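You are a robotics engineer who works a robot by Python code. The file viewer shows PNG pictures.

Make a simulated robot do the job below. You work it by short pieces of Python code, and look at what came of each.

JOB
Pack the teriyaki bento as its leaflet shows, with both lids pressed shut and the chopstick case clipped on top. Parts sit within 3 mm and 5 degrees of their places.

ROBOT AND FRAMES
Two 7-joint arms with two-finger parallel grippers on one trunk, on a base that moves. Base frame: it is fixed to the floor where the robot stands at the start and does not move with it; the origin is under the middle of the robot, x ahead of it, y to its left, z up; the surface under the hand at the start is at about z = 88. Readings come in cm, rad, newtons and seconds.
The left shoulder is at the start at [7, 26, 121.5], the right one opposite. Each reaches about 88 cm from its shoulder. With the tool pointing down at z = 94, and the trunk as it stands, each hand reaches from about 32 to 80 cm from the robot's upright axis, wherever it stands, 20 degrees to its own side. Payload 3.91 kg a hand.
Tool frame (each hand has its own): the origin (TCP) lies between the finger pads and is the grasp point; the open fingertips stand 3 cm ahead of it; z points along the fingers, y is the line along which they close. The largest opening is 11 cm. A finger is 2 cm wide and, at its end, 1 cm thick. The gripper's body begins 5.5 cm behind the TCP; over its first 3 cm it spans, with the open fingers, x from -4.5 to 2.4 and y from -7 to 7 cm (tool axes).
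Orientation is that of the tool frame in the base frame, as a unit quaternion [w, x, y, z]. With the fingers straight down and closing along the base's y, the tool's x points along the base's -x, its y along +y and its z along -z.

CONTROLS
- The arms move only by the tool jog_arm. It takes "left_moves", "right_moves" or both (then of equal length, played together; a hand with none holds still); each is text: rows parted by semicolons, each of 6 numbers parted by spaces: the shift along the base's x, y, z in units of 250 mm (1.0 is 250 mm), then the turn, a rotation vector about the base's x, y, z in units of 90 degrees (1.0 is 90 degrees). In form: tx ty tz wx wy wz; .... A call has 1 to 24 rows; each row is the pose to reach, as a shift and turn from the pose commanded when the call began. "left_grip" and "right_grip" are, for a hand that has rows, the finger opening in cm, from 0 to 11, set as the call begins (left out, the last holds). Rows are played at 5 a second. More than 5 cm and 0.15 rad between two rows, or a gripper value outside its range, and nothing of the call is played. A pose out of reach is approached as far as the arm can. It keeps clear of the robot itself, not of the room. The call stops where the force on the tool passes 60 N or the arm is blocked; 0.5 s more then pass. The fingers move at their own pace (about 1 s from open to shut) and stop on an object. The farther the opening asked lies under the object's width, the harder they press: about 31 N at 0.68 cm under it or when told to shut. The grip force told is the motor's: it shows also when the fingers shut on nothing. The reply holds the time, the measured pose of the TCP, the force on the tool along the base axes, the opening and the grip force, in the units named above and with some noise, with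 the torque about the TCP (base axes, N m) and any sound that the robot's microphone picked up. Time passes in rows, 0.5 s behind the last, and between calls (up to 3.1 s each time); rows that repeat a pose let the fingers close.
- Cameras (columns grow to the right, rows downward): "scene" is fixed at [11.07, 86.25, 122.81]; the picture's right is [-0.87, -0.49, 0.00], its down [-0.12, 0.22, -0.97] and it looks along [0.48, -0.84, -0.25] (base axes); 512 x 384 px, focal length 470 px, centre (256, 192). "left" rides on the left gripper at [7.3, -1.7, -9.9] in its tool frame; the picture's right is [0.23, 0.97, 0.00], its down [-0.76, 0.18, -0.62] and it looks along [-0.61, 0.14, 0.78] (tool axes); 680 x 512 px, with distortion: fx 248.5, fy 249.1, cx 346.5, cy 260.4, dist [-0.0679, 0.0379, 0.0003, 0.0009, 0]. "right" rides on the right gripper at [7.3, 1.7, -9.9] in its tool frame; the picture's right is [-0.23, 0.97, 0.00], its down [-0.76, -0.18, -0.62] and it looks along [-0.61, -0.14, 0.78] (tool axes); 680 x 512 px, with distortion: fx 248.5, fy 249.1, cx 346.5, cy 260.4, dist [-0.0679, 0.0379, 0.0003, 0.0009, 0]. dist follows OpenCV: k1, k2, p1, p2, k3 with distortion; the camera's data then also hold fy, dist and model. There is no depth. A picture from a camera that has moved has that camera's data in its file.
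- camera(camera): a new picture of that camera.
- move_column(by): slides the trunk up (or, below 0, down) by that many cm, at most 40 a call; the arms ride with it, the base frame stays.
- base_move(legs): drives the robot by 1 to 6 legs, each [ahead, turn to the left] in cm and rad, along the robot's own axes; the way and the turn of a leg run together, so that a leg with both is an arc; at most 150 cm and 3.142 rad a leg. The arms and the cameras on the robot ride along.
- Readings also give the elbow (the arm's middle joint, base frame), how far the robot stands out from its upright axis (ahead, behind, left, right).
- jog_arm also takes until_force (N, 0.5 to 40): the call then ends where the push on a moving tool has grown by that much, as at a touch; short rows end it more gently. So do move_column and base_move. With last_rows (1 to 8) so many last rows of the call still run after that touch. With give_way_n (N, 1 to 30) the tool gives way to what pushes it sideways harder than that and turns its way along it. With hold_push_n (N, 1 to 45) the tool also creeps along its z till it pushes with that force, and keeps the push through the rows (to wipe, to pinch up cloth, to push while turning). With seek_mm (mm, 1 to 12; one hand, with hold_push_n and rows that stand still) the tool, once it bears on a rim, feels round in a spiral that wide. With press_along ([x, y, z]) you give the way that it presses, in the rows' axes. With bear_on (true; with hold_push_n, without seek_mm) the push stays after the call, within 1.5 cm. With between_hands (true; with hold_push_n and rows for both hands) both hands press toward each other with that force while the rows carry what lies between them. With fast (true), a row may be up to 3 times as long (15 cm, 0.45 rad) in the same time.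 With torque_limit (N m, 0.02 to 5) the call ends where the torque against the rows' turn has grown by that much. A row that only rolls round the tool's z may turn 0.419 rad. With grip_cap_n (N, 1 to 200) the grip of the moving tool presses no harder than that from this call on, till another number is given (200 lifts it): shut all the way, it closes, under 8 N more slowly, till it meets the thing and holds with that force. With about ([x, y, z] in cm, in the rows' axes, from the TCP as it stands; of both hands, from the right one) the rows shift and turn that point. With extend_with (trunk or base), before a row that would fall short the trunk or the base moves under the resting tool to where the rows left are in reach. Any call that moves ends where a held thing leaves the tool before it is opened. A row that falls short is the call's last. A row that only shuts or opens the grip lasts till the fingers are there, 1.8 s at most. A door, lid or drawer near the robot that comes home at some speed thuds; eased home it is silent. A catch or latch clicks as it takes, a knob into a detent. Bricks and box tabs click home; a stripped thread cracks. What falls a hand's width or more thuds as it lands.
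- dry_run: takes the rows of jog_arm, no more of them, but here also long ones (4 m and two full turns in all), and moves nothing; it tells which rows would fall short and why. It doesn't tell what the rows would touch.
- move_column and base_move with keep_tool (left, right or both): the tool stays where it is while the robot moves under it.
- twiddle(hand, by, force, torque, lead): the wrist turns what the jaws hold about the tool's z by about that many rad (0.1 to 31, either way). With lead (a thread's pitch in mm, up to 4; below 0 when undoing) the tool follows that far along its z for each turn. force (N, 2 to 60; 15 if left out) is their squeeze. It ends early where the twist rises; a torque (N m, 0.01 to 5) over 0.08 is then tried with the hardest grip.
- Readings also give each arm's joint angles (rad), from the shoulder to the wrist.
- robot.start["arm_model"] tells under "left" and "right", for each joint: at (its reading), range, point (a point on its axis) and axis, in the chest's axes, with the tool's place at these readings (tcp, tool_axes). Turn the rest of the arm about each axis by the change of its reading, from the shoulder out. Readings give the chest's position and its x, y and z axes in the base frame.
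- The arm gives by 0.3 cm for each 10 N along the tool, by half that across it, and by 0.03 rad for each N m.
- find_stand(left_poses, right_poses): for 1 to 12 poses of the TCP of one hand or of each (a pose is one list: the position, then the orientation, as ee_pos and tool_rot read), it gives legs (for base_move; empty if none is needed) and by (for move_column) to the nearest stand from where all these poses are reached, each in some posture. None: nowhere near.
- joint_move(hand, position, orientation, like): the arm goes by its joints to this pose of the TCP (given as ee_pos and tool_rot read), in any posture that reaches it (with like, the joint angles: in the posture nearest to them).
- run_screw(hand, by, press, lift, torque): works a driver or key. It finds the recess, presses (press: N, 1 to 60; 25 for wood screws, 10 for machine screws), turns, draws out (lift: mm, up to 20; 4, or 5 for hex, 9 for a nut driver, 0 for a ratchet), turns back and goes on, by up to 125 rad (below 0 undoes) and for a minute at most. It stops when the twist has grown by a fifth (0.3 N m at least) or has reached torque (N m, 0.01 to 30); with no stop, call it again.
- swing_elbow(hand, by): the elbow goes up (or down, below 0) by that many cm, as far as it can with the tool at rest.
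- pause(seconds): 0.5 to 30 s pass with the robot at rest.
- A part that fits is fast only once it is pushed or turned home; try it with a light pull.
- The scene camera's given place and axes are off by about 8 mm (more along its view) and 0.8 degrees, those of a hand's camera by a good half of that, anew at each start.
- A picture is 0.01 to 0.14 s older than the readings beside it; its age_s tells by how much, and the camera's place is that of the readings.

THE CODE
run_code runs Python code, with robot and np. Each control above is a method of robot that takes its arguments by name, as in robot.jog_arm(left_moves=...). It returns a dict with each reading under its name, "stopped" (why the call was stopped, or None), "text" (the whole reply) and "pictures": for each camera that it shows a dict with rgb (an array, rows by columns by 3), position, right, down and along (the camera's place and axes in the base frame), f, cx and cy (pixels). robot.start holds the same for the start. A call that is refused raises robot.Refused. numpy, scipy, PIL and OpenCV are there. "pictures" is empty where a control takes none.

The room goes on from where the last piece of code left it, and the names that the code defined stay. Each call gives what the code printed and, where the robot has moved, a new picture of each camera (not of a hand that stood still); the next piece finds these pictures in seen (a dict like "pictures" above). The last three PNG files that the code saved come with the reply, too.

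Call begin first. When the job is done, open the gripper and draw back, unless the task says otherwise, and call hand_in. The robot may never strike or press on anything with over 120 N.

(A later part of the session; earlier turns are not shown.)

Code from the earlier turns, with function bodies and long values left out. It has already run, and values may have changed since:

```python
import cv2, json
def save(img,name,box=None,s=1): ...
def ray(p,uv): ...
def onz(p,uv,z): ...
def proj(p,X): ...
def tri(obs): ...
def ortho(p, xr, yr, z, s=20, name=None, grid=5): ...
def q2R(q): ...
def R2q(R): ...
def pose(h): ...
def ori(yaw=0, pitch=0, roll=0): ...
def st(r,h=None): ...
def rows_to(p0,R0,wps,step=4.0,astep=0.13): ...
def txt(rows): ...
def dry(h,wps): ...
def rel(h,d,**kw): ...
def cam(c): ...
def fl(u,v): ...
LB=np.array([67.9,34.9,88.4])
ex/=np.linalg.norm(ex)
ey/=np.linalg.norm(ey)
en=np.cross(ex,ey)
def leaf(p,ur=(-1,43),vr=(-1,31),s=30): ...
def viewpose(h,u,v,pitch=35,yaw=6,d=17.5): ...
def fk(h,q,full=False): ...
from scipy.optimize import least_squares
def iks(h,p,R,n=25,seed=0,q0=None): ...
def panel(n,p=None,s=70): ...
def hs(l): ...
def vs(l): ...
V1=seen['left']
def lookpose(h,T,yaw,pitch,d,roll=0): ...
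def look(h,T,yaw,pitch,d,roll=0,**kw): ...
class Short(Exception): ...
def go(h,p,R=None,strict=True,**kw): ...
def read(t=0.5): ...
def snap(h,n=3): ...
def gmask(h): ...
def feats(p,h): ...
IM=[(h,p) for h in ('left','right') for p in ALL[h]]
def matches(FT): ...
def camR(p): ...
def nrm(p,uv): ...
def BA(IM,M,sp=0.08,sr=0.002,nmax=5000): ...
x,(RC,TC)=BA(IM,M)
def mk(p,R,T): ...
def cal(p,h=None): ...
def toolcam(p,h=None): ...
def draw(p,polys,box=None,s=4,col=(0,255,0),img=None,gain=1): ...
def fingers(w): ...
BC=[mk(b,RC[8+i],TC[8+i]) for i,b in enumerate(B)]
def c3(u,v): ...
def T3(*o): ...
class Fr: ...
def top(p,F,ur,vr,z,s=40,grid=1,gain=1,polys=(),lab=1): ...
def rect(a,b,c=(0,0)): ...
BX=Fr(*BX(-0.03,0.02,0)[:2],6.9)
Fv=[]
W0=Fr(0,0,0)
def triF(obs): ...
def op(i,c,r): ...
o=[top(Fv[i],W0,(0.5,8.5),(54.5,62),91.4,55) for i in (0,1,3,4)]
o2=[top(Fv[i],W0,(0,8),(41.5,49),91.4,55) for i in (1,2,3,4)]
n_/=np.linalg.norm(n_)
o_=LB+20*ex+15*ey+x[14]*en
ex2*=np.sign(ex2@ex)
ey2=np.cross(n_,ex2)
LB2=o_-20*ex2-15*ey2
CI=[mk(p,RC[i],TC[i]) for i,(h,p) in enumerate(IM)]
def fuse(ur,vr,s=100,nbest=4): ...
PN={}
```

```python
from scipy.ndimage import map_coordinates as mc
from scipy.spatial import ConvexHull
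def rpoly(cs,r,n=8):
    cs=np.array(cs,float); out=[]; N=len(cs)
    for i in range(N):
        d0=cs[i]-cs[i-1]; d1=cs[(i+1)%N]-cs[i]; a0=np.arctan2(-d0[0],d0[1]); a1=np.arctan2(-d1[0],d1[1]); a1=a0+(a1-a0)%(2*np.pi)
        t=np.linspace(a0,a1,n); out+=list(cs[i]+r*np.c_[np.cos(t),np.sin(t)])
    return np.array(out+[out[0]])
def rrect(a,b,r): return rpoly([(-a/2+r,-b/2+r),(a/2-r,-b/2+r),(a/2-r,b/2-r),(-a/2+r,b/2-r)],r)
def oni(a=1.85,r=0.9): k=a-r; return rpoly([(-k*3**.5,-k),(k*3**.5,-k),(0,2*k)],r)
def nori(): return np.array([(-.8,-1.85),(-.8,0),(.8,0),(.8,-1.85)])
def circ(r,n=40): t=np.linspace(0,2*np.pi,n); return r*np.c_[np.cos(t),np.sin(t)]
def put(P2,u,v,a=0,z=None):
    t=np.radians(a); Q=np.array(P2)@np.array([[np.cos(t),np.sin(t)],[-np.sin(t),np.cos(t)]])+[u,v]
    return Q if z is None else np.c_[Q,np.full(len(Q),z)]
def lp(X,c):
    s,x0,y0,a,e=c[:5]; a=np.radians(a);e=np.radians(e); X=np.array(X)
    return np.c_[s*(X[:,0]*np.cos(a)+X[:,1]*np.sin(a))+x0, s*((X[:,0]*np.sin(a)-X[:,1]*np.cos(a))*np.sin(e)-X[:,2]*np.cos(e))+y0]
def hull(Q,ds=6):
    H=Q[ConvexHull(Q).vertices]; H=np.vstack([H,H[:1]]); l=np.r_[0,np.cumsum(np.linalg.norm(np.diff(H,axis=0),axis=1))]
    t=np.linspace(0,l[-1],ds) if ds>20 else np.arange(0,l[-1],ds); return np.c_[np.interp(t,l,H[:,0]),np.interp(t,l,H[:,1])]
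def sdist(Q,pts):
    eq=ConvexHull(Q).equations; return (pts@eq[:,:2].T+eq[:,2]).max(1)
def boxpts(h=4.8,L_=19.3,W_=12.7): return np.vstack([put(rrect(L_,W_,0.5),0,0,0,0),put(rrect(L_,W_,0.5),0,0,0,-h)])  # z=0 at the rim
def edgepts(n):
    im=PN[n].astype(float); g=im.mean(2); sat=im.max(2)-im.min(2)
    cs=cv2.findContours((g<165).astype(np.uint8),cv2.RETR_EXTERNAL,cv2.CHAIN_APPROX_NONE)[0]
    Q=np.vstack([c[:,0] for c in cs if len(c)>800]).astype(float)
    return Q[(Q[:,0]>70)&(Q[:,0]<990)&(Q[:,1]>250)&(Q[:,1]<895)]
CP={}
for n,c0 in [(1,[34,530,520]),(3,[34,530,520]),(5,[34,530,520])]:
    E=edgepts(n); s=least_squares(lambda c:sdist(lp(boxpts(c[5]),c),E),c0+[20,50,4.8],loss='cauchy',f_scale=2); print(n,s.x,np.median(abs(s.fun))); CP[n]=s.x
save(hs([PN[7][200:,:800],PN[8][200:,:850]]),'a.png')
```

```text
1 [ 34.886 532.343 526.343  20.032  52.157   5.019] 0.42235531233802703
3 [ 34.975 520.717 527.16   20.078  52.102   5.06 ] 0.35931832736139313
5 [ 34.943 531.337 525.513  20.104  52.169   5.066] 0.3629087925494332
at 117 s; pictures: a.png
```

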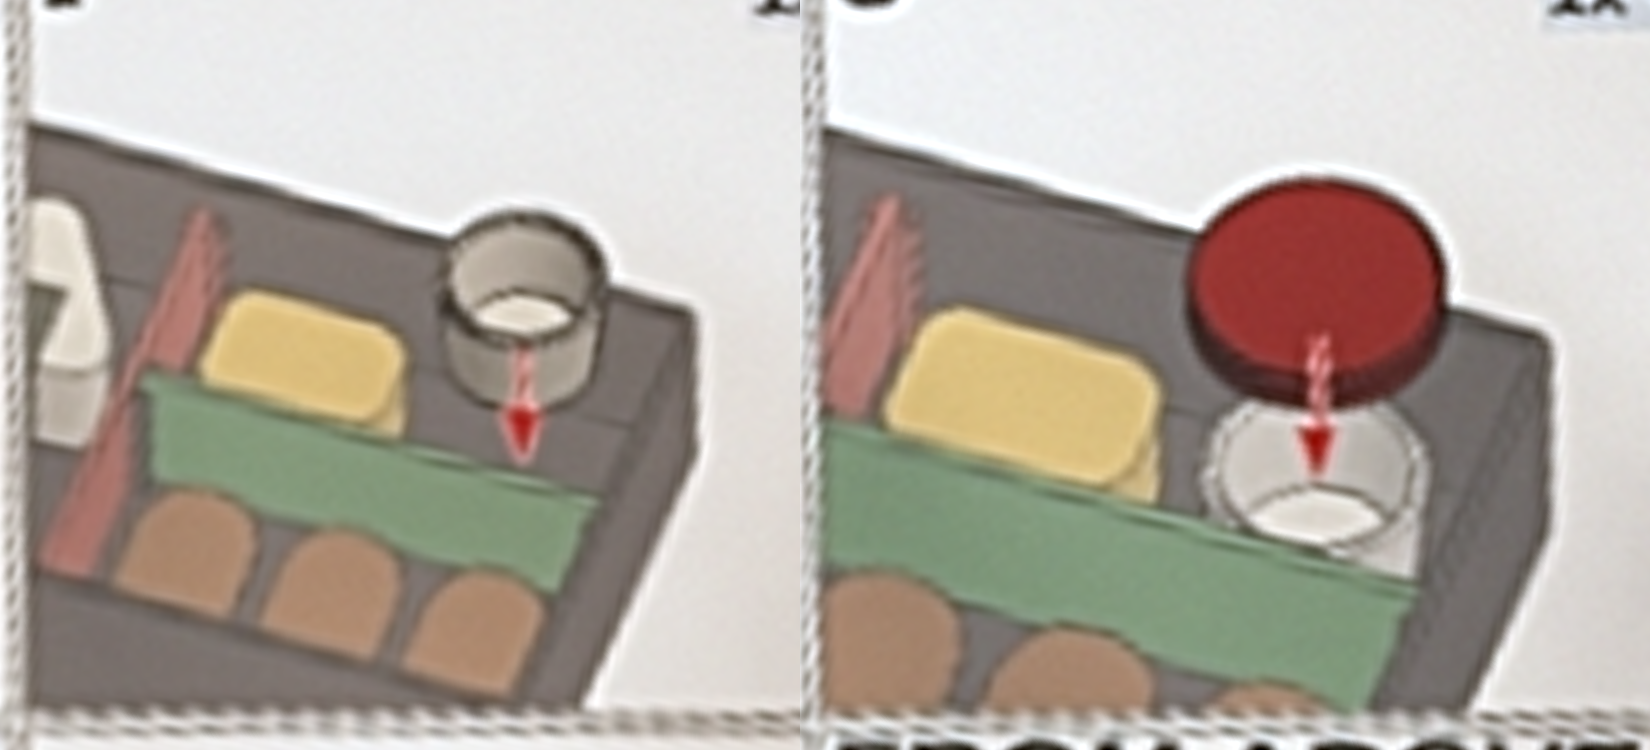

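```python
E=edgepts(6); E=E[(E[:,1]>300)&~((E[:,0]>410)&(E[:,0]<660))&(E[:,0]>80)&(E[:,1]<890)]
s=least_squares(lambda c:sdist(lp(boxpts(5.05),list(c)+[20.05,52.1]),E),[44,450,650],loss='cauchy',f_scale=2); print(s.x,np.median(abs(s.fun))); CP[6]=np.r_[s.x,20.05,52.1]
ZF=-4.6
def chick(L_=4.7,W_=2.7,H_=2.1,p=3.0):
    th,ph=np.meshgrid(np.linspace(0,2*np.pi,48),np.linspace(-np.pi/2,np.pi/2,17)); f=lambda t:np.sign(t)*abs(t)**(2/p)
    return np.c_[(W_/2*f(np.cos(ph))*f(np.cos(th))).ravel(),(L_/2*f(np.cos(ph))*f(np.sin(th))).ravel(),(H_/2*f(np.sin(ph))+H_/2).ravel()]
PL=dict(o1=(-6.0,2.6),o2=(-6.0,-3.2),c1=(-0.3,-2.7),c2=(3.4,-2.7),c3=(7.1,-2.7),egg=(0.8,3.45),cup=(6.2,3.45))
def over(n,s=1.5,box=(0,250,1000,920),extra=()):
    im=cv2.resize(PN[n],None,fx=s,fy=s,interpolation=cv2.INTER_CUBIC); c=CP[n]; Ls=[]
    Ls+=[lp(put(rrect(19.3,12.7,.5),0,0,0,0),c),lp(put(rect(18.6,12),0,0,0,ZF),c)]
    Ls+=[lp(put(rect(0.3,11.9),-2.55,0,0,ZF+3.7),c),lp(put(rect(11.5,0.3),3.45,0.8,0,ZF+3.7),c),lp([(-2.3,0.65,ZF),(9.2,0.65,ZF)],c)]
    for k in('o1','o2'): Ls+=[lp(put(oni(),*PL[k],0,ZF+2.85),c),lp(put(oni(),*PL[k],0,ZF),c),lp(put(nori(),*PL[k],0,ZF+2.85),c)]
    if n>5:
        for k in('c1','c2','c3'): Ls+=[hull(lp(chick()+[*PL[k],ZF],c))]
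    if n>6: Ls+=[lp(put(rrect(4.6,3.3,0.9),*PL['egg'],0,ZF+2.55),c)]
    if n>7: Ls+=[lp(put(circ(2.0),*PL['cup'],0,ZF+3.0),c)]
    for Q in Ls+list(extra): cv2.polylines(im,[(((Q+.5)*s-.5)*16).astype(np.int32)],False,(0,60,255),1,cv2.LINE_AA,4)
    return im[int(box[1]*s):int(box[3]*s),int(box[0]*s):int(box[2]*s)]
save(over(5),'a.png');save(over(6),'b.png')
o=[top(BC[i],W0,(-39,-32),(52.5,59.5),91.2,60) for i in (3,4,6)]+[top(cal(V1,'left'),W0,(-39,-32),(52.5,59.5),91.2,60)]
save(hs(o),'c.png')
```

```text
[ 45.863 436.86  661.791] 0.857714804390298
at 117 s; pictures: a.png, b.png, c.png
```

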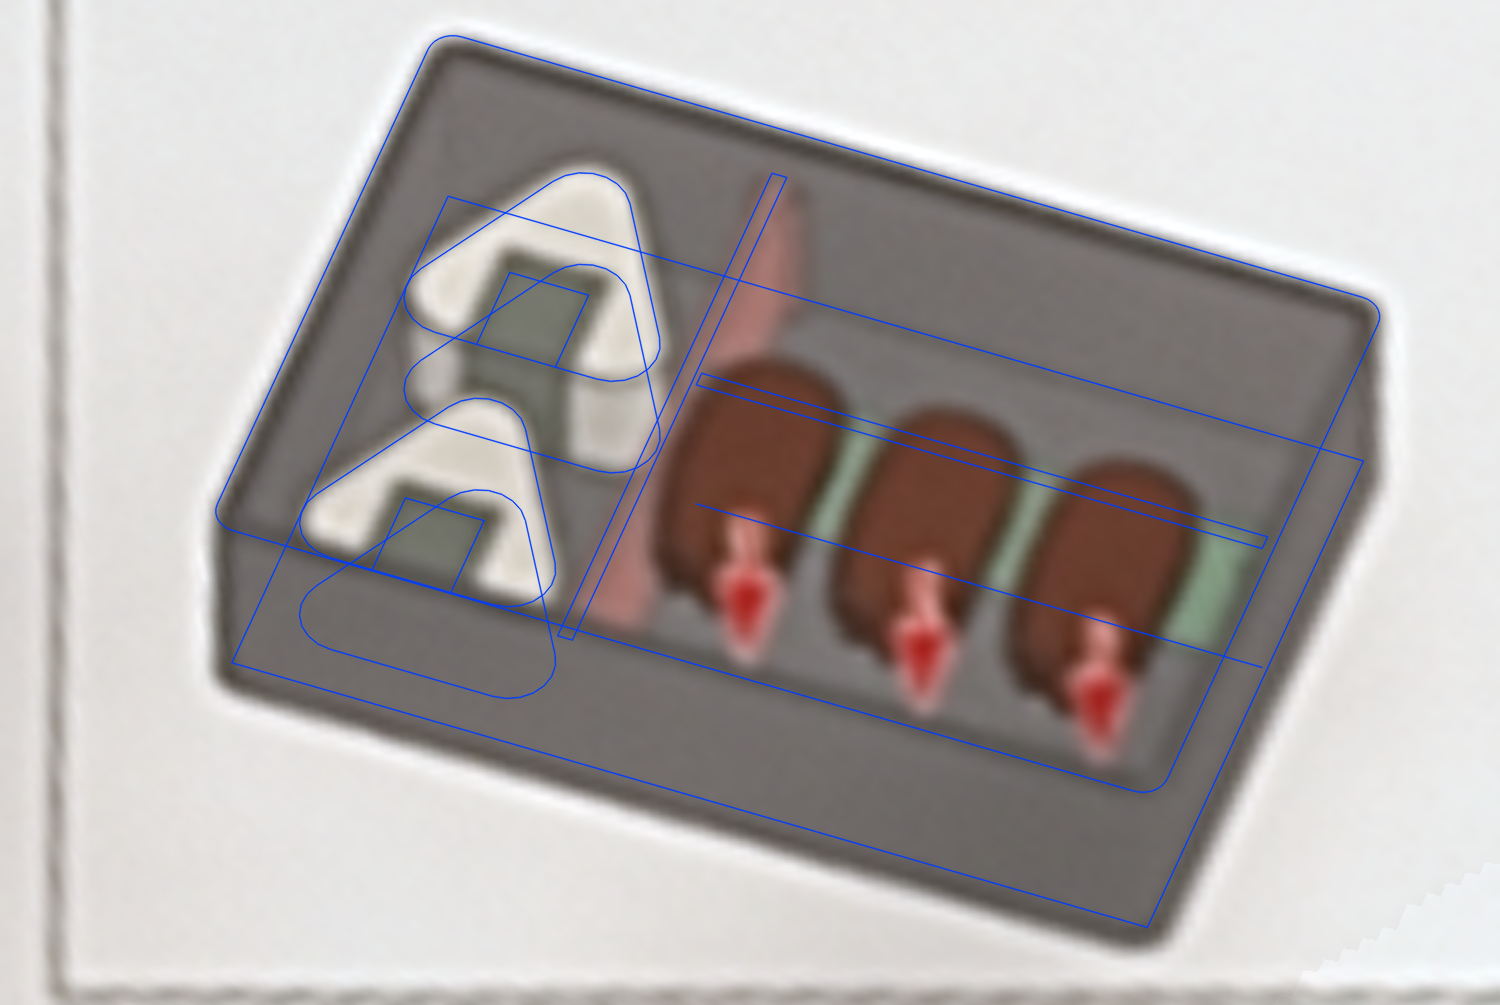

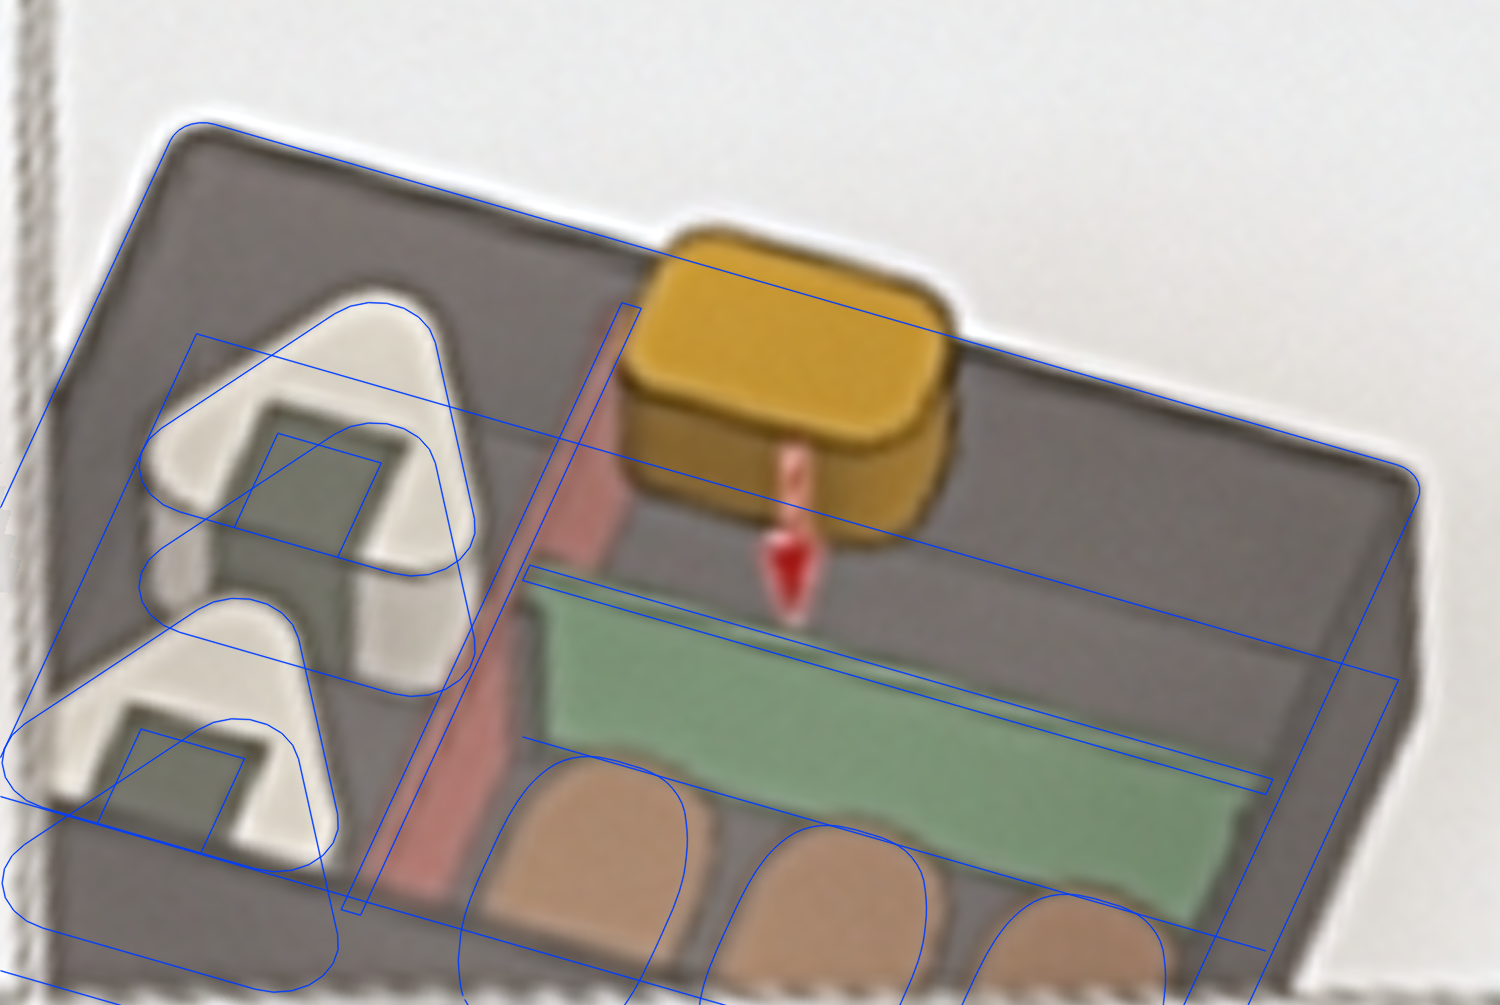

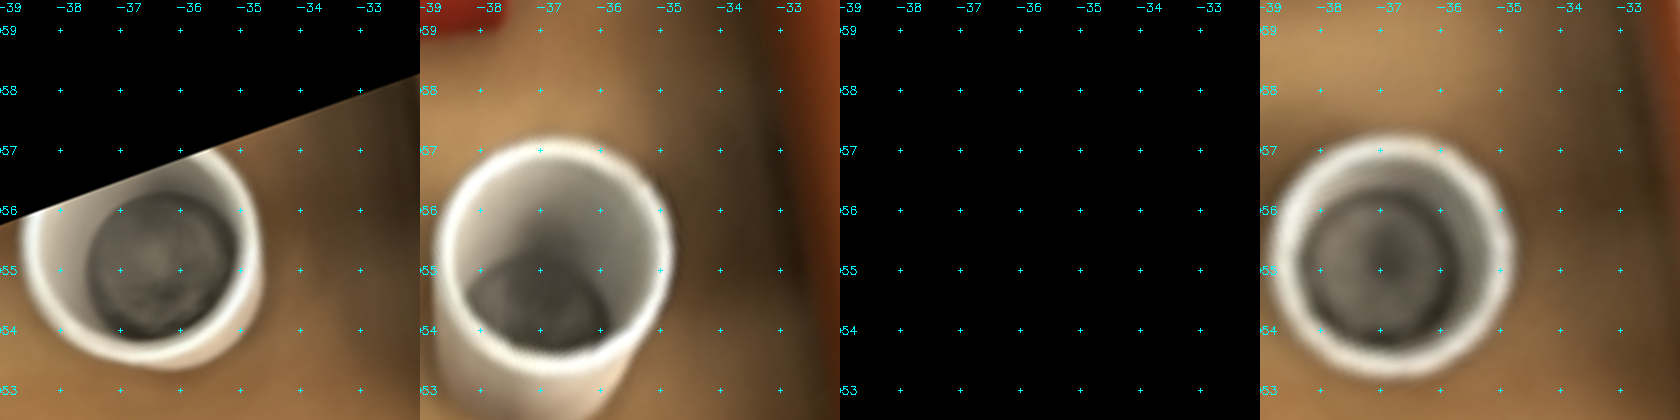

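```python
def regi(n,c0):
    A=cv2.GaussianBlur(PN[6].astype(np.float32),(0,0),3); Bm=cv2.GaussianBlur(PN[n].astype(np.float32),(0,0),3)
    ys,xs=np.mgrid[330:890:4,60:990:4]; ys=ys.ravel().astype(float); xs=xs.ravel().astype(float)
    keep=~((xs>400)&(xs<860)&(ys<640+(xs-400)*0.28)); xs,ys=xs[keep],ys[keep]
    a=np.stack([mc(A[...,k],[ys,xs],order=1) for k in range(3)],1)
    def f(c):
        X=(xs-CP[6][1])*c[0]/CP[6][0]+c[1]; Y=(ys-CP[6][2])*c[0]/CP[6][0]+c[2]
        b=np.stack([mc(Bm[...,k],[Y,X],order=1,mode='nearest') for k in range(3)],1)
        return ((b-a)*ok[:,None]).ravel()
    c=np.array(c0,float)
    for it in range(3):
        X=(xs-CP[6][1])*c[0]/CP[6][0]+c[1]; Y=(ys-CP[6][2])*c[0]/CP[6][0]+c[2]; ok=(X>50)&(Y<890)
        c=least_squares(f,c,loss='cauchy',f_scale=10,diff_step=1e-3,x_scale=[0.1,1,1]).x
    return np.r_[c,20.05,52.1]
CP[7]=regi(7,[41,243,585]);CP[8]=regi(8,[57,120,640]); print(CP[7],CP[8])
CP0={k:v.copy() for k,v in CP.items()}
# the drawn outline adds about 3 px all round
for k in CP: CP[k][0]*=0.99
ZF=-4.62
PL=dict(o1=(-6.02,2.75),o2=(-6.02,-3.2),c1=(-0.08,-2.65),c2=(3.53,-2.65),c3=(7.14,-2.65),egg=(0.85,3.5),cup=(6.3,3.5))
save(over(6),'a.png');save(over(7,2,(0,350,760,920)),'b.png');save(over(8,2,(0,350,800,920)),'c.png')
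```

```text
[ 42.906 220.126 600.907  20.05   52.1  ] [ 57.554 112.383 657.044  20.05   52.1  ]
at 117 s; pictures: a.png, b.png, c.png
```

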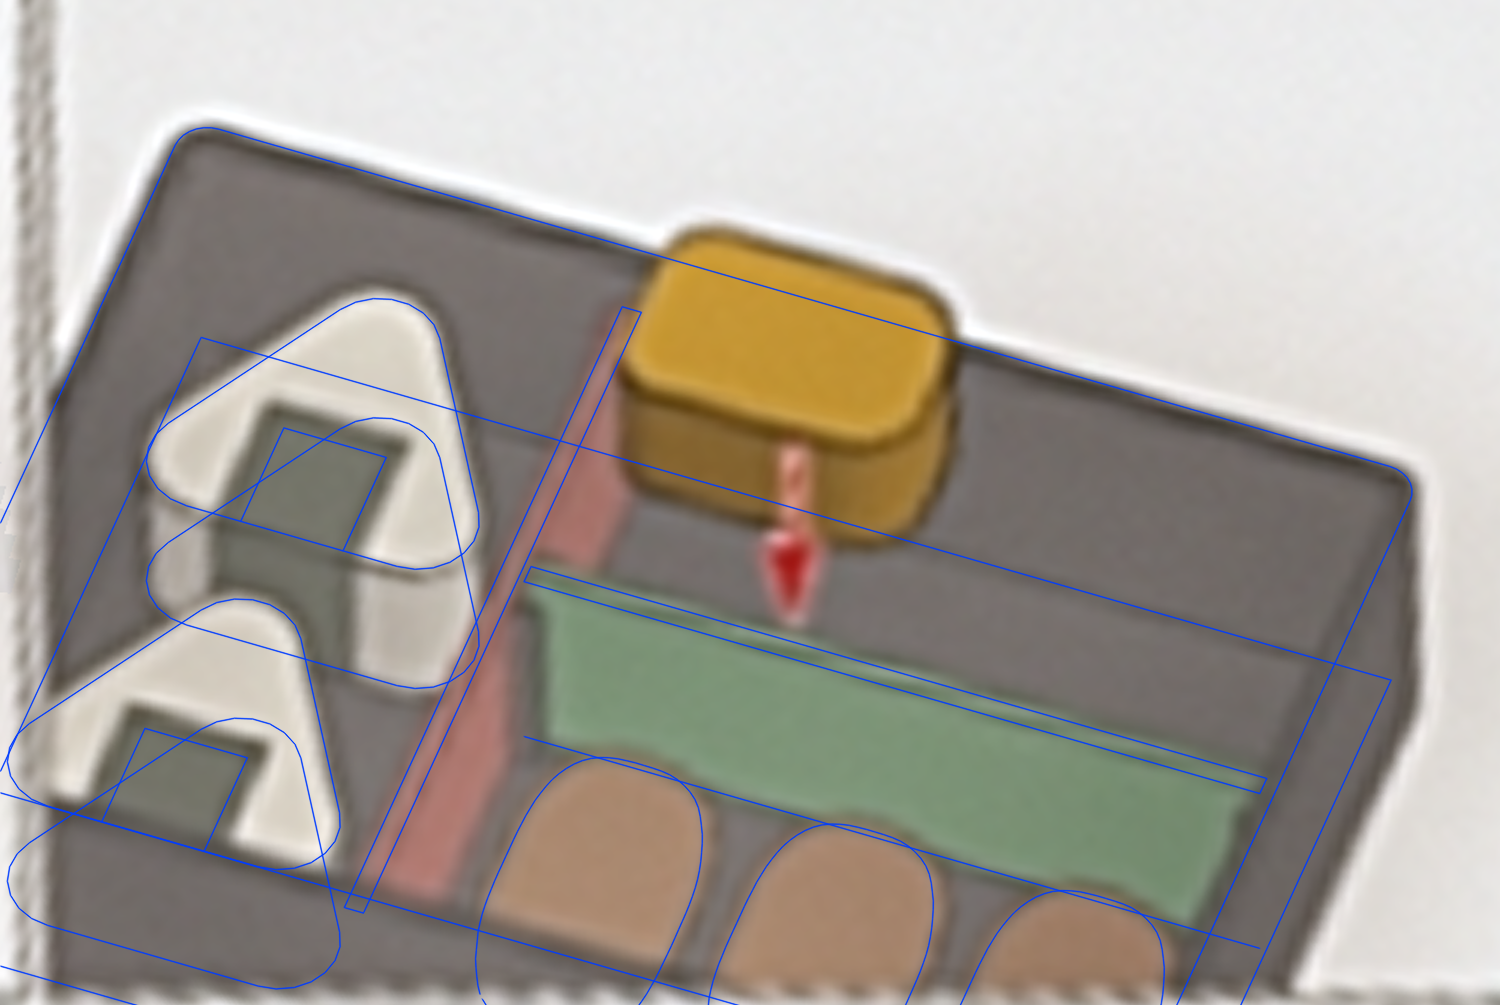

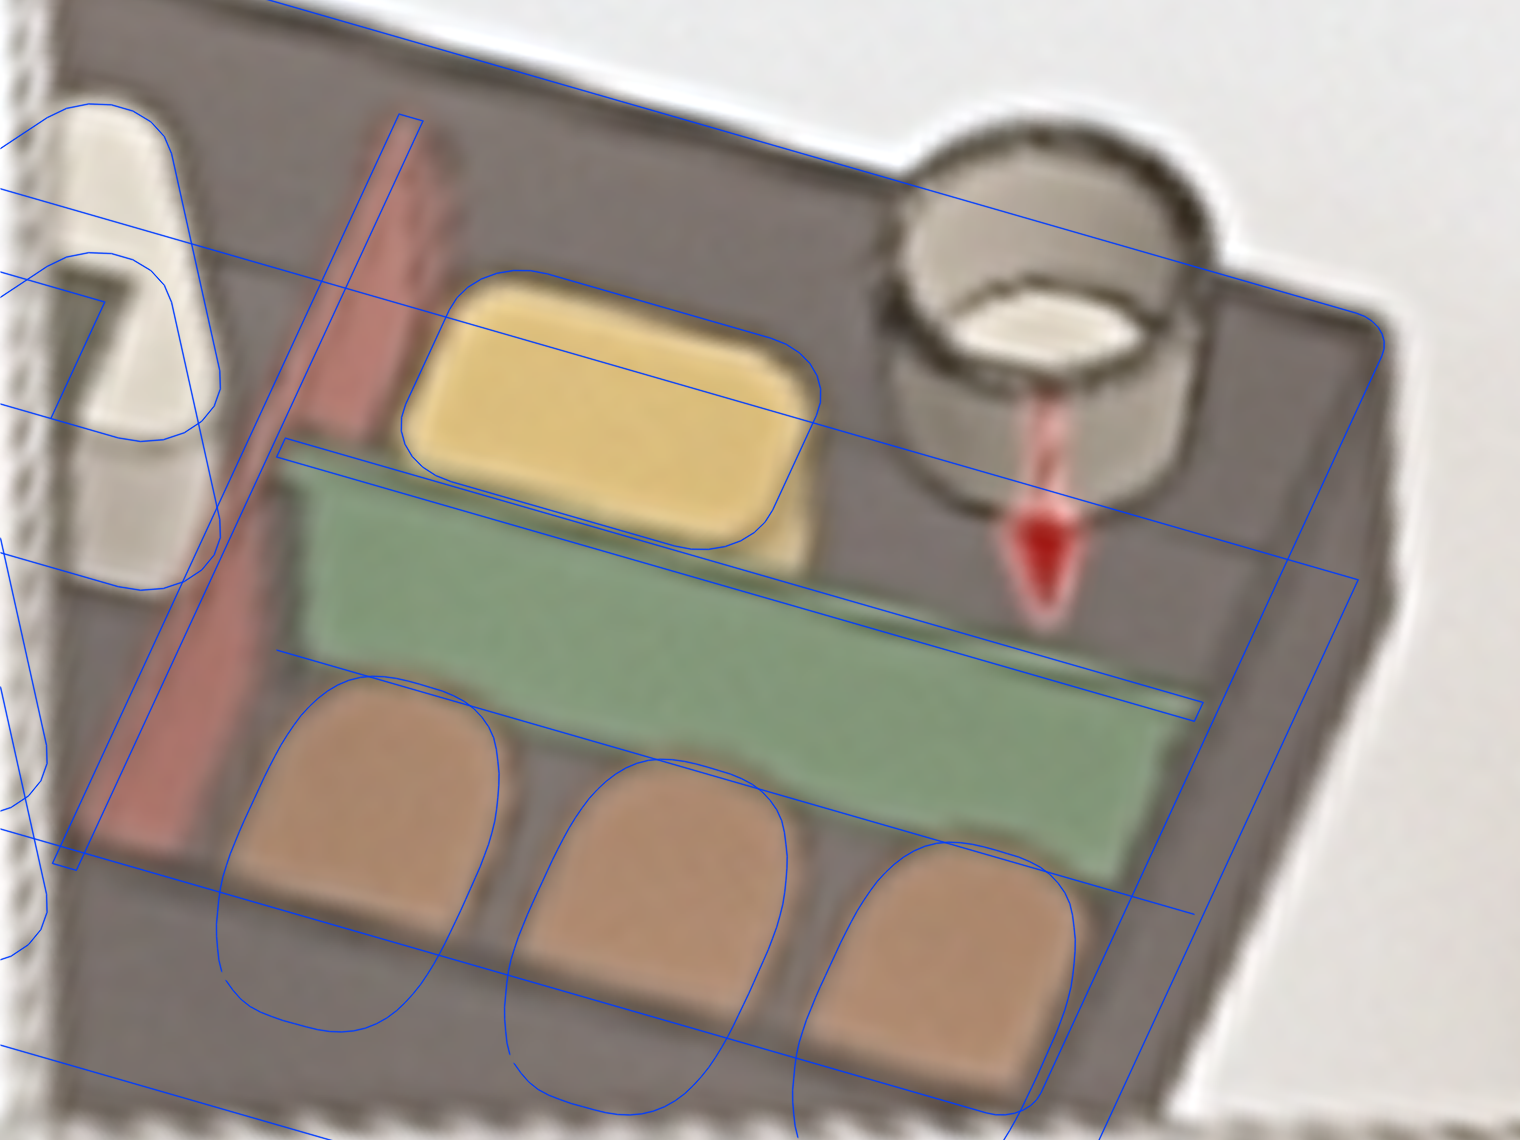

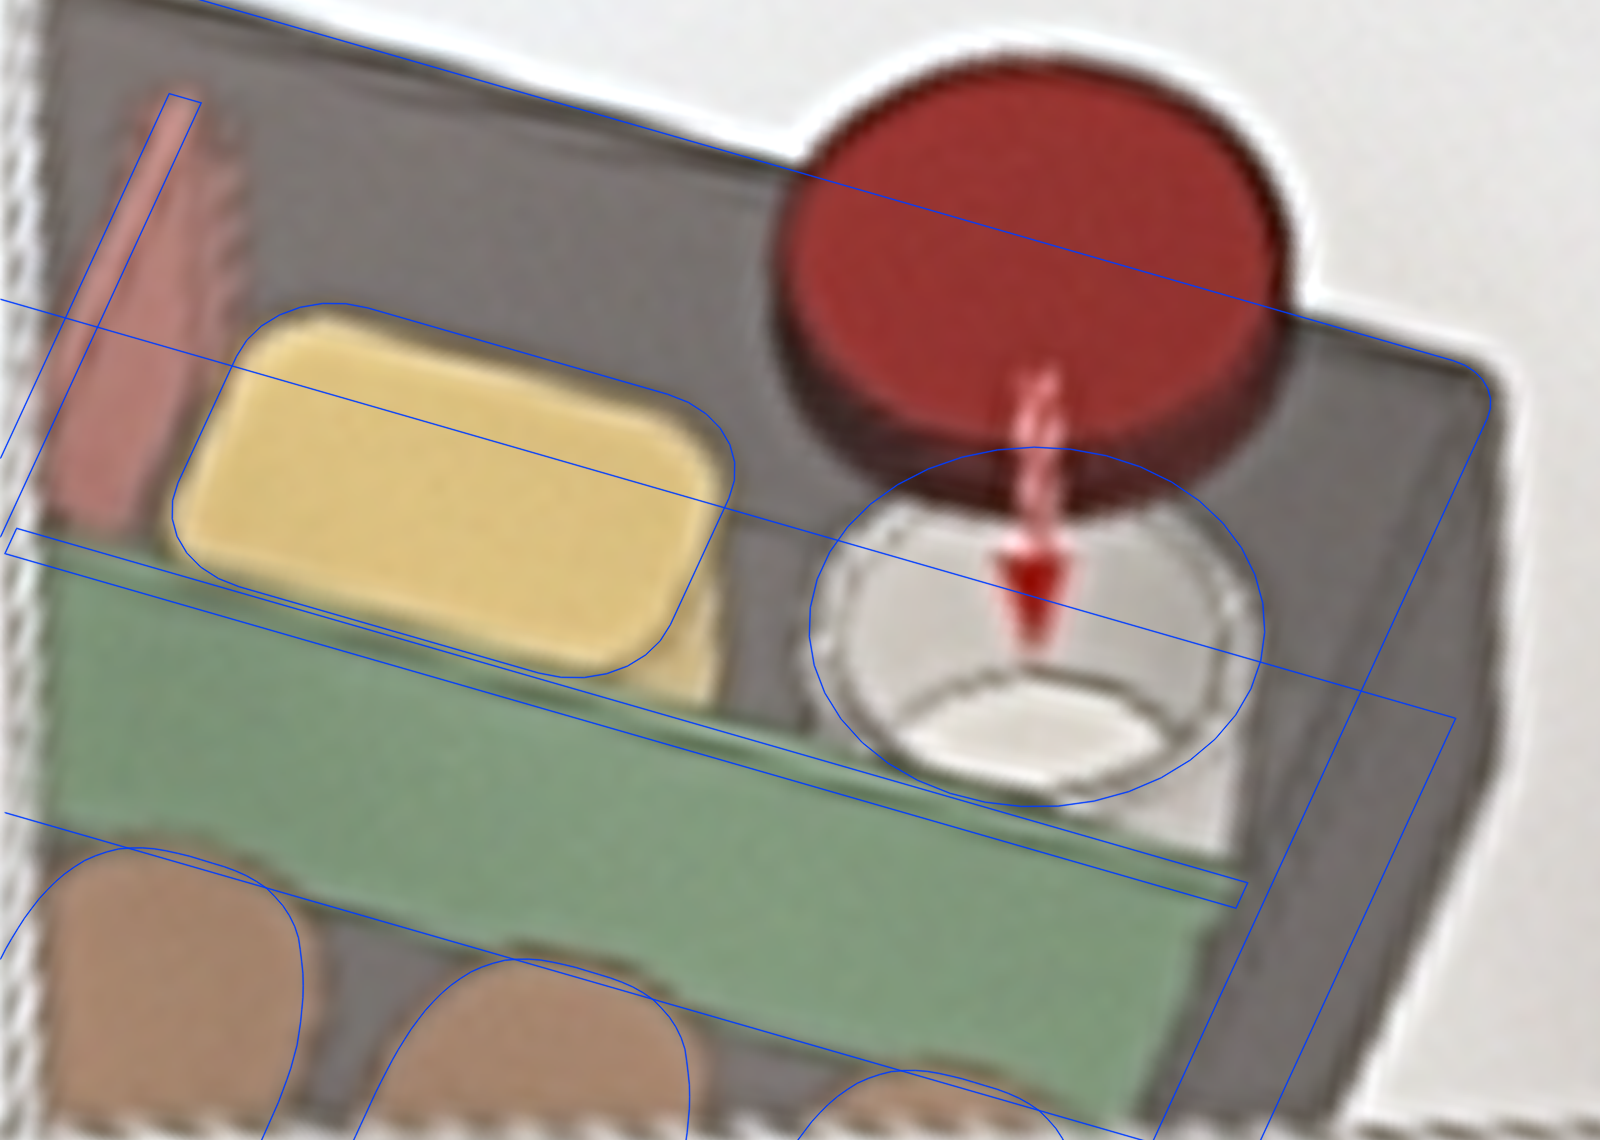

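```python
PL=dict(o1=(-6.02,2.75),o2=(-6.02,-3.15),c1=(-0.02,-2.62),c2=(3.58,-2.62),c3=(7.18,-2.62),egg=(0.8,3.43),cup=(6.27,3.46))
go('right',[52,-18,110],ori(230,0),quiet=True)
RD=Fr(42.5,30.64,7.0)
def sn(h,n=2): return cal(snap(h,n))
go('left',RD(0,-1.2,98),ori(187,0),grip=3.2,hold=2)
p=sn('left'); p1=p
im=top(p,RD,(-7.5,7),(-7.5,8),92.35,55,polys=[rect(0.3,11.85)])
save(im,'a.png')
```

```text
left p [41.33 30.57 98.1 ] ypr [-173.     0.1    0.2] F [0.1, 0.2, 0.5] T [-0.02, -0.02, -0.01] w 3.17 g 0.1 | stop: None
  >> left joints allow a turn about the tool's z of: [2.967, -2.967]
at 122 s; pictures: scene, right, left, a.png
```

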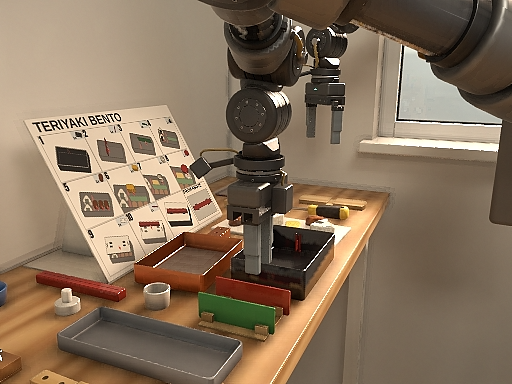

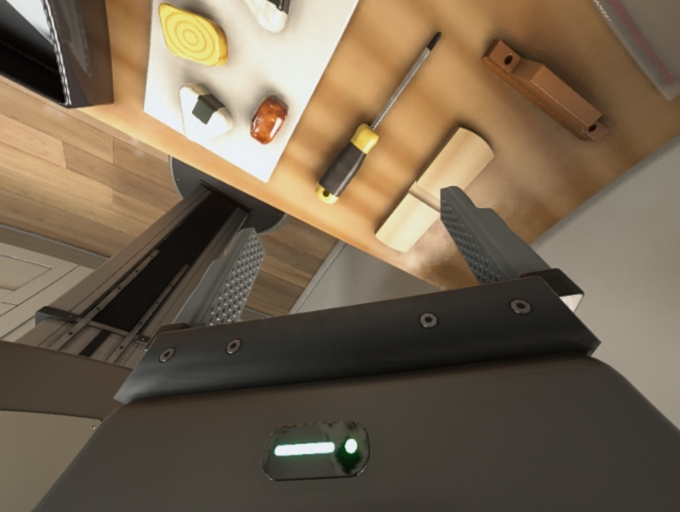

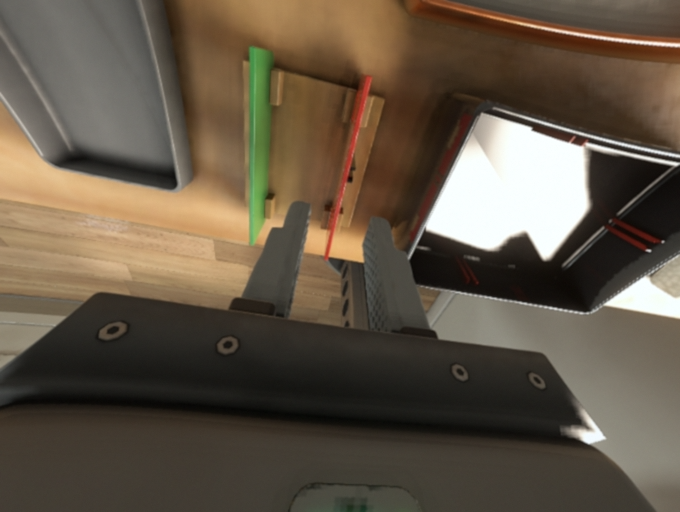

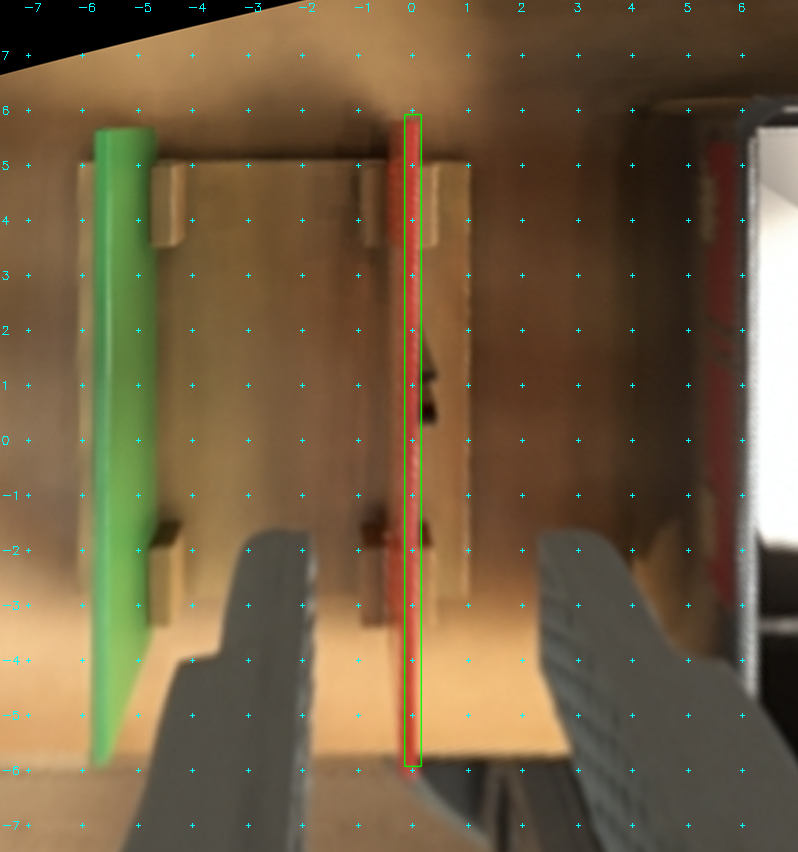

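```python
go('left',RD(-0.03,-1.2,93.55),ori(186.8,0),step=1.5,until_force=6)
rel('left',[0,0,0],grip=0,hold=5,grip_cap_n=25)
rel('left',[0,0,7.5],step=1.0)
p=sn('left'); p2=p
```

```text
left p [41.27 30.35 93.47] ypr [-173.1   -0.2    0. ] F [0.4, -1.1, 0.3] T [0.02, 0.02, 0.01] w 3.17 g 0.1 | stop: None
  >> left joints allow a turn about the tool's z of: [2.967, -2.967]
left p [41.3  30.4  93.52] ypr [-173.1   -0.1   -0.2] F [0.3, 3.9, 1.1] T [0.12, 0.03, -0.01] w 0.2 g 31.0 | stop: None
  >> left joints allow a turn about the tool's z of: [2.967, -2.967]
left p [ 41.45  30.25 101.09] ypr [-173.1   -0.2    0. ] F [-0.3, -0.3, -0.7] T [0.03, 0.0, -0.01] w 0.2 g 31.4 | stop: None
  >> left joints allow a turn about the tool's z of: [2.967, -2.967]
at 130 s; pictures: scene, left
```

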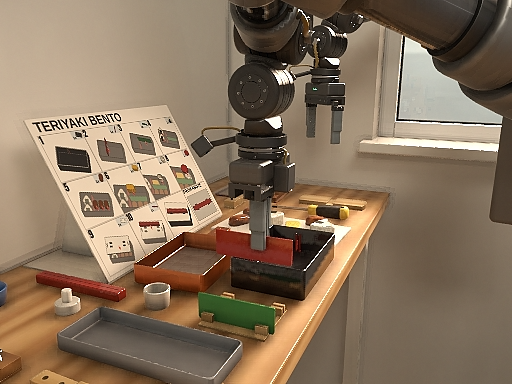

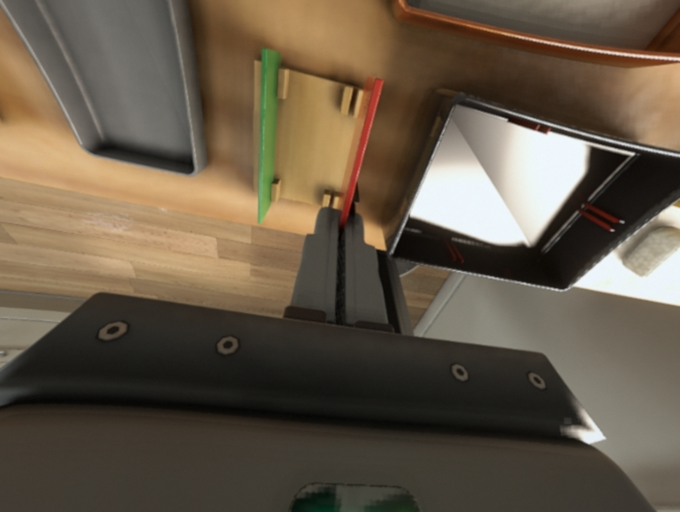

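```python
go('left',BX(-2.55,-1.2,101),ori(186.9,0))
go('left',BX(-2.55,-1.2,98.3),ori(186.9,0),step=1,hold=2)
p=sn('left'); p3=p
print(BX.inv(p['tp']),BX.inv(p['position']))
zt=p['tp'][2]-1.15
def boxpolys(): return [rrect(19.3,12.7,.5)]
def ribs(): return [rect(0.36,0.7,(-2.55,5.8)),rect(0.36,0.7,(-2.55,-5.8)),rect(0.7,0.36,(9.1,0.8))]
save(hs([top(p,BX,(-10.5,10.5),(-7.2,7.2),93,48,gain=1.6,polys=boxpolys()),top(p,BX,(-4.5,-0.5),(-7.2,7.2),92.0,48,gain=1.6,polys=ribs()),top(p,BX,(-4.5,-0.5),(-7.2,7.2),zt,48,gain=1.6,polys=[rect(.3,11.85,(-2.55,0))]),top(p,BX,(-4.5,-0.5),(-7.2,7.2),zt-3.7,48,gain=1.6,polys=[rect(.3,11.85,(-2.55,0))])]),'a.png')
save(p['rgb'],'b.png',(200,0,520,300),4)
```

```text
left p [ 42.71  18.14 101.08] ypr [-173.1   -0.1    0. ] F [0.1, -0.1, -0.2] T [-0.03, 0.01, 0.04] w 0.2 g 30.4 | stop: None
  >> left joints allow a turn about the tool's z of: [3.142, -2.618]
left p [42.78 17.81 98.15] ypr [-173.1   -0.1    0. ] F [-0.2, -0.2, 0.5] T [0.02, -0.02, 0.01] w 0.2 g 30.8 | stop: None
  >> left joints allow a turn about the tool's z of: [3.142, -2.618]
[-2.348 -1.199 98.147] [ -3.563   5.781 107.432]
at 134 s; pictures: scene, left, a.png, b.png
```

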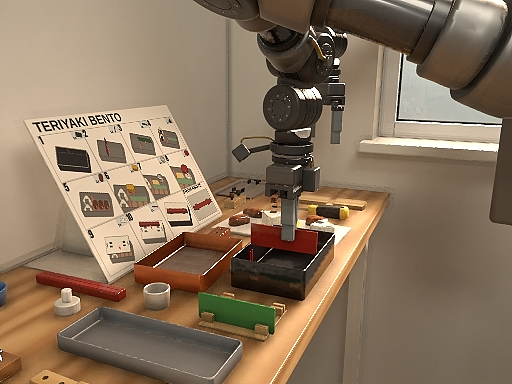

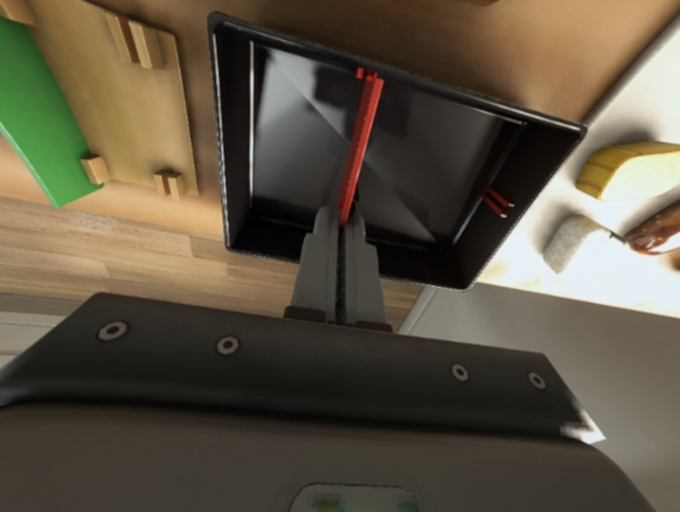

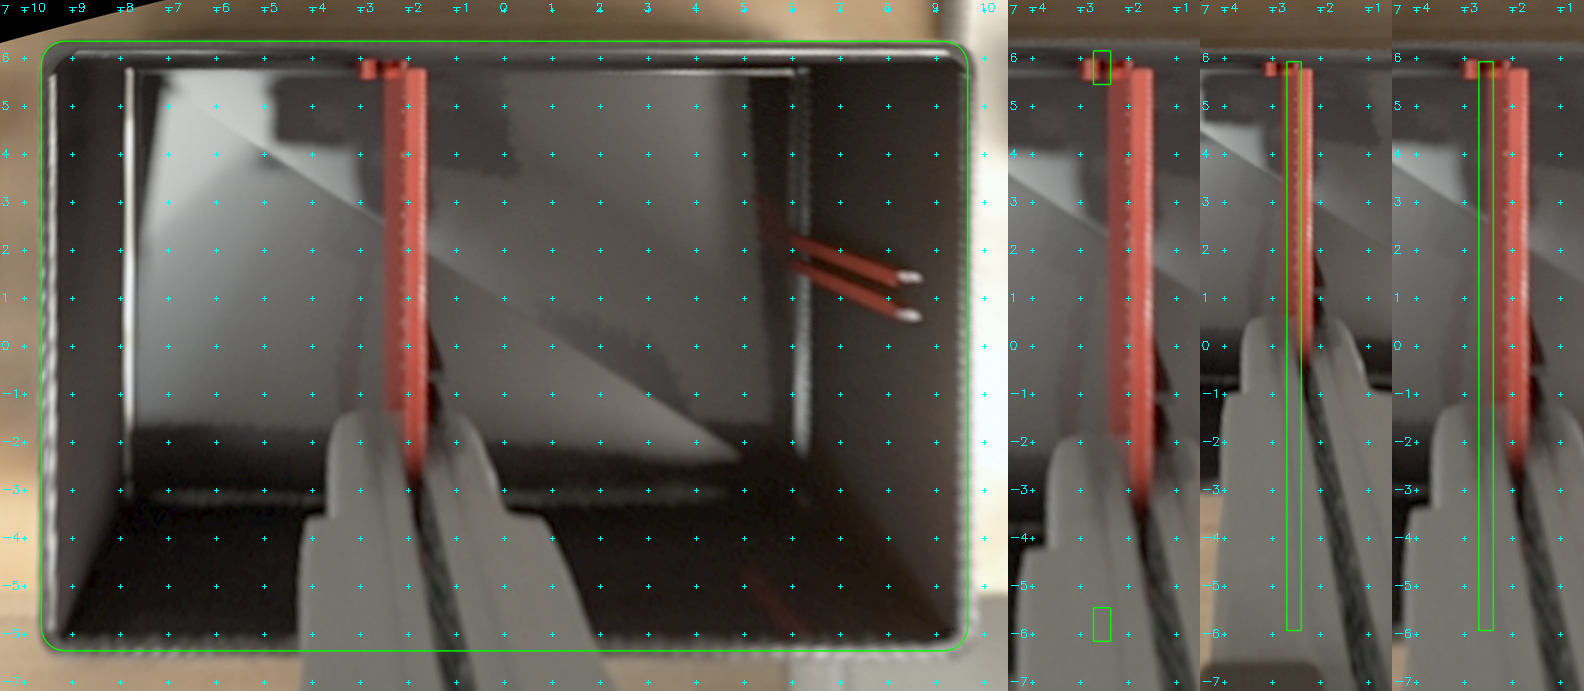

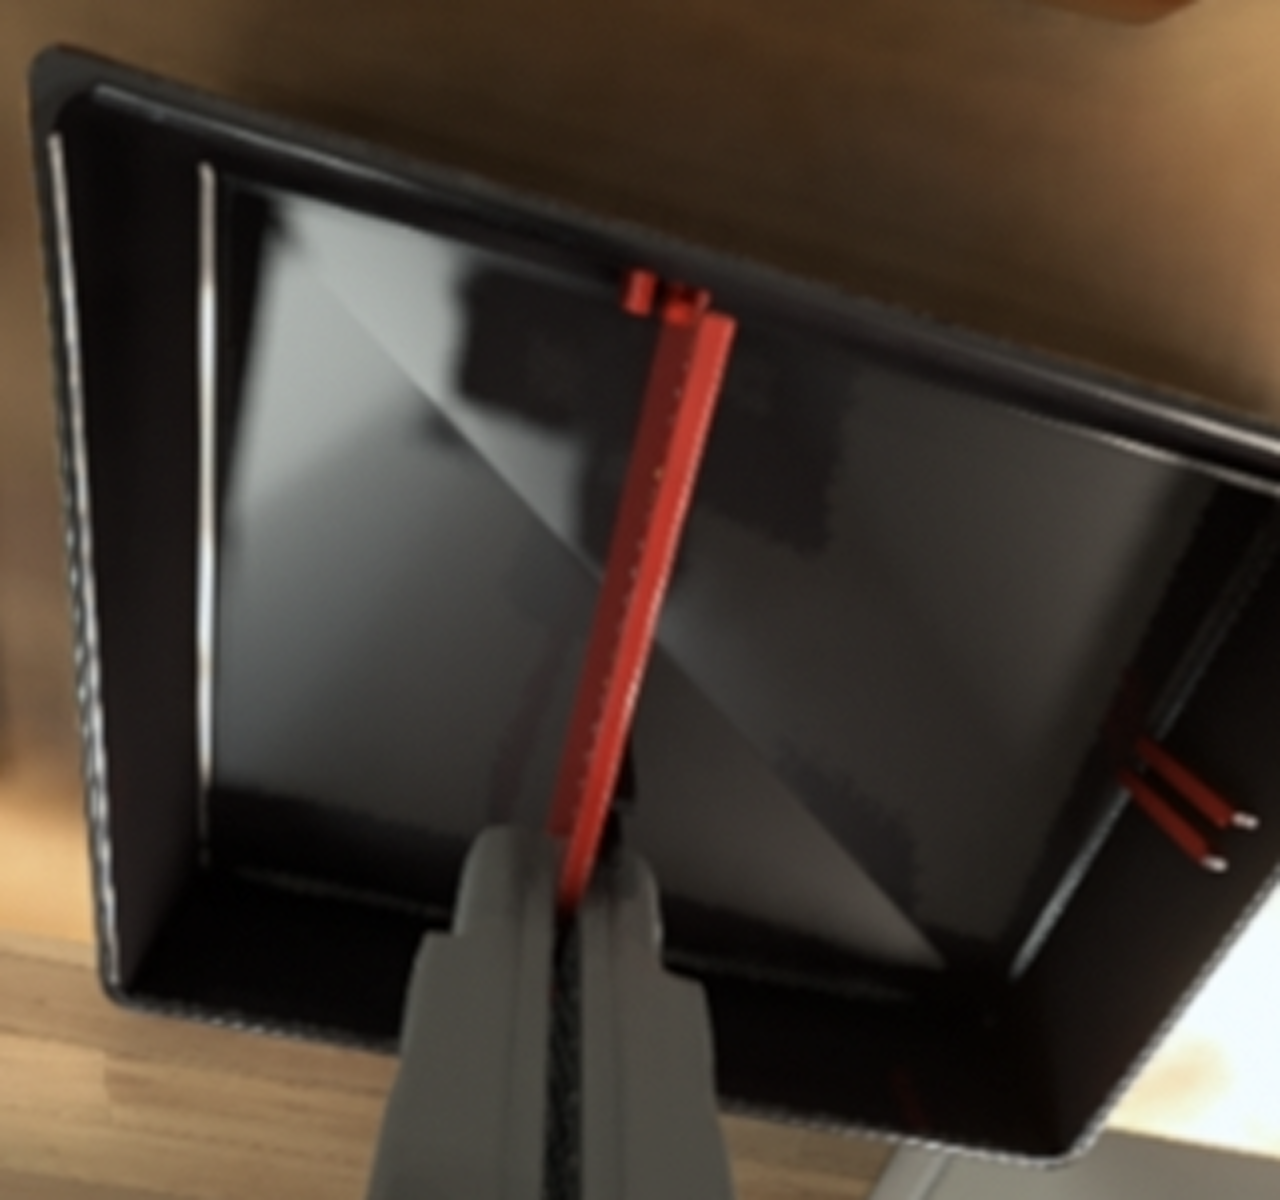

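```python
def bd(du,dv,dz=0,F=None):
    U,V=(F or BX).ax(); return du*U+dv*V+np.array([0,0,dz])
rel('left',bd(-0.19,0.12,0),hold=1)
rel('left',bd(0,0,-0.9),step=0.3,until_force=3)
p=sn('left'); print(BX.inv(p['tp']))
zt=p['tp'][2]-1.15
save(hs([top(p,BX,(-10.5,10.5),(-7.2,7.2),93,48,gain=1.6,polys=boxpolys()),top(p,BX,(-4.5,-0.5),(-7.2,7.2),92.0,48,gain=1.6,polys=ribs()),top(p,BX,(-4.5,-0.5),(-7.2,7.2),zt,48,gain=1.6,polys=[rect(.3,11.85,(-2.55,0))])]),'a.png')
save(p['rgb'],'b.png',(330,40,410,120),10)
```

```text
left p [43.02 17.99 98.15] ypr [-173.1   -0.1    0. ] F [0.2, 1.2, 0.5] T [-0.01, -0.01, 0.02] w 0.2 g 30.3 | stop: None
  >> left joints allow a turn about the tool's z of: [3.142, -2.618]
left p [42.8  17.99 97.16] ypr [-173.1   -0.1    0. ] F [-0.1, 0.9, -0.8] T [0.0, -0.03, 0.0] w 0.2 g 31.1 | stop: None
  >> left joints allow a turn about the tool's z of: [3.142, -2.618]
[-2.591 -1.119 97.163]
at 137 s; pictures: scene, left, a.png, b.png
```

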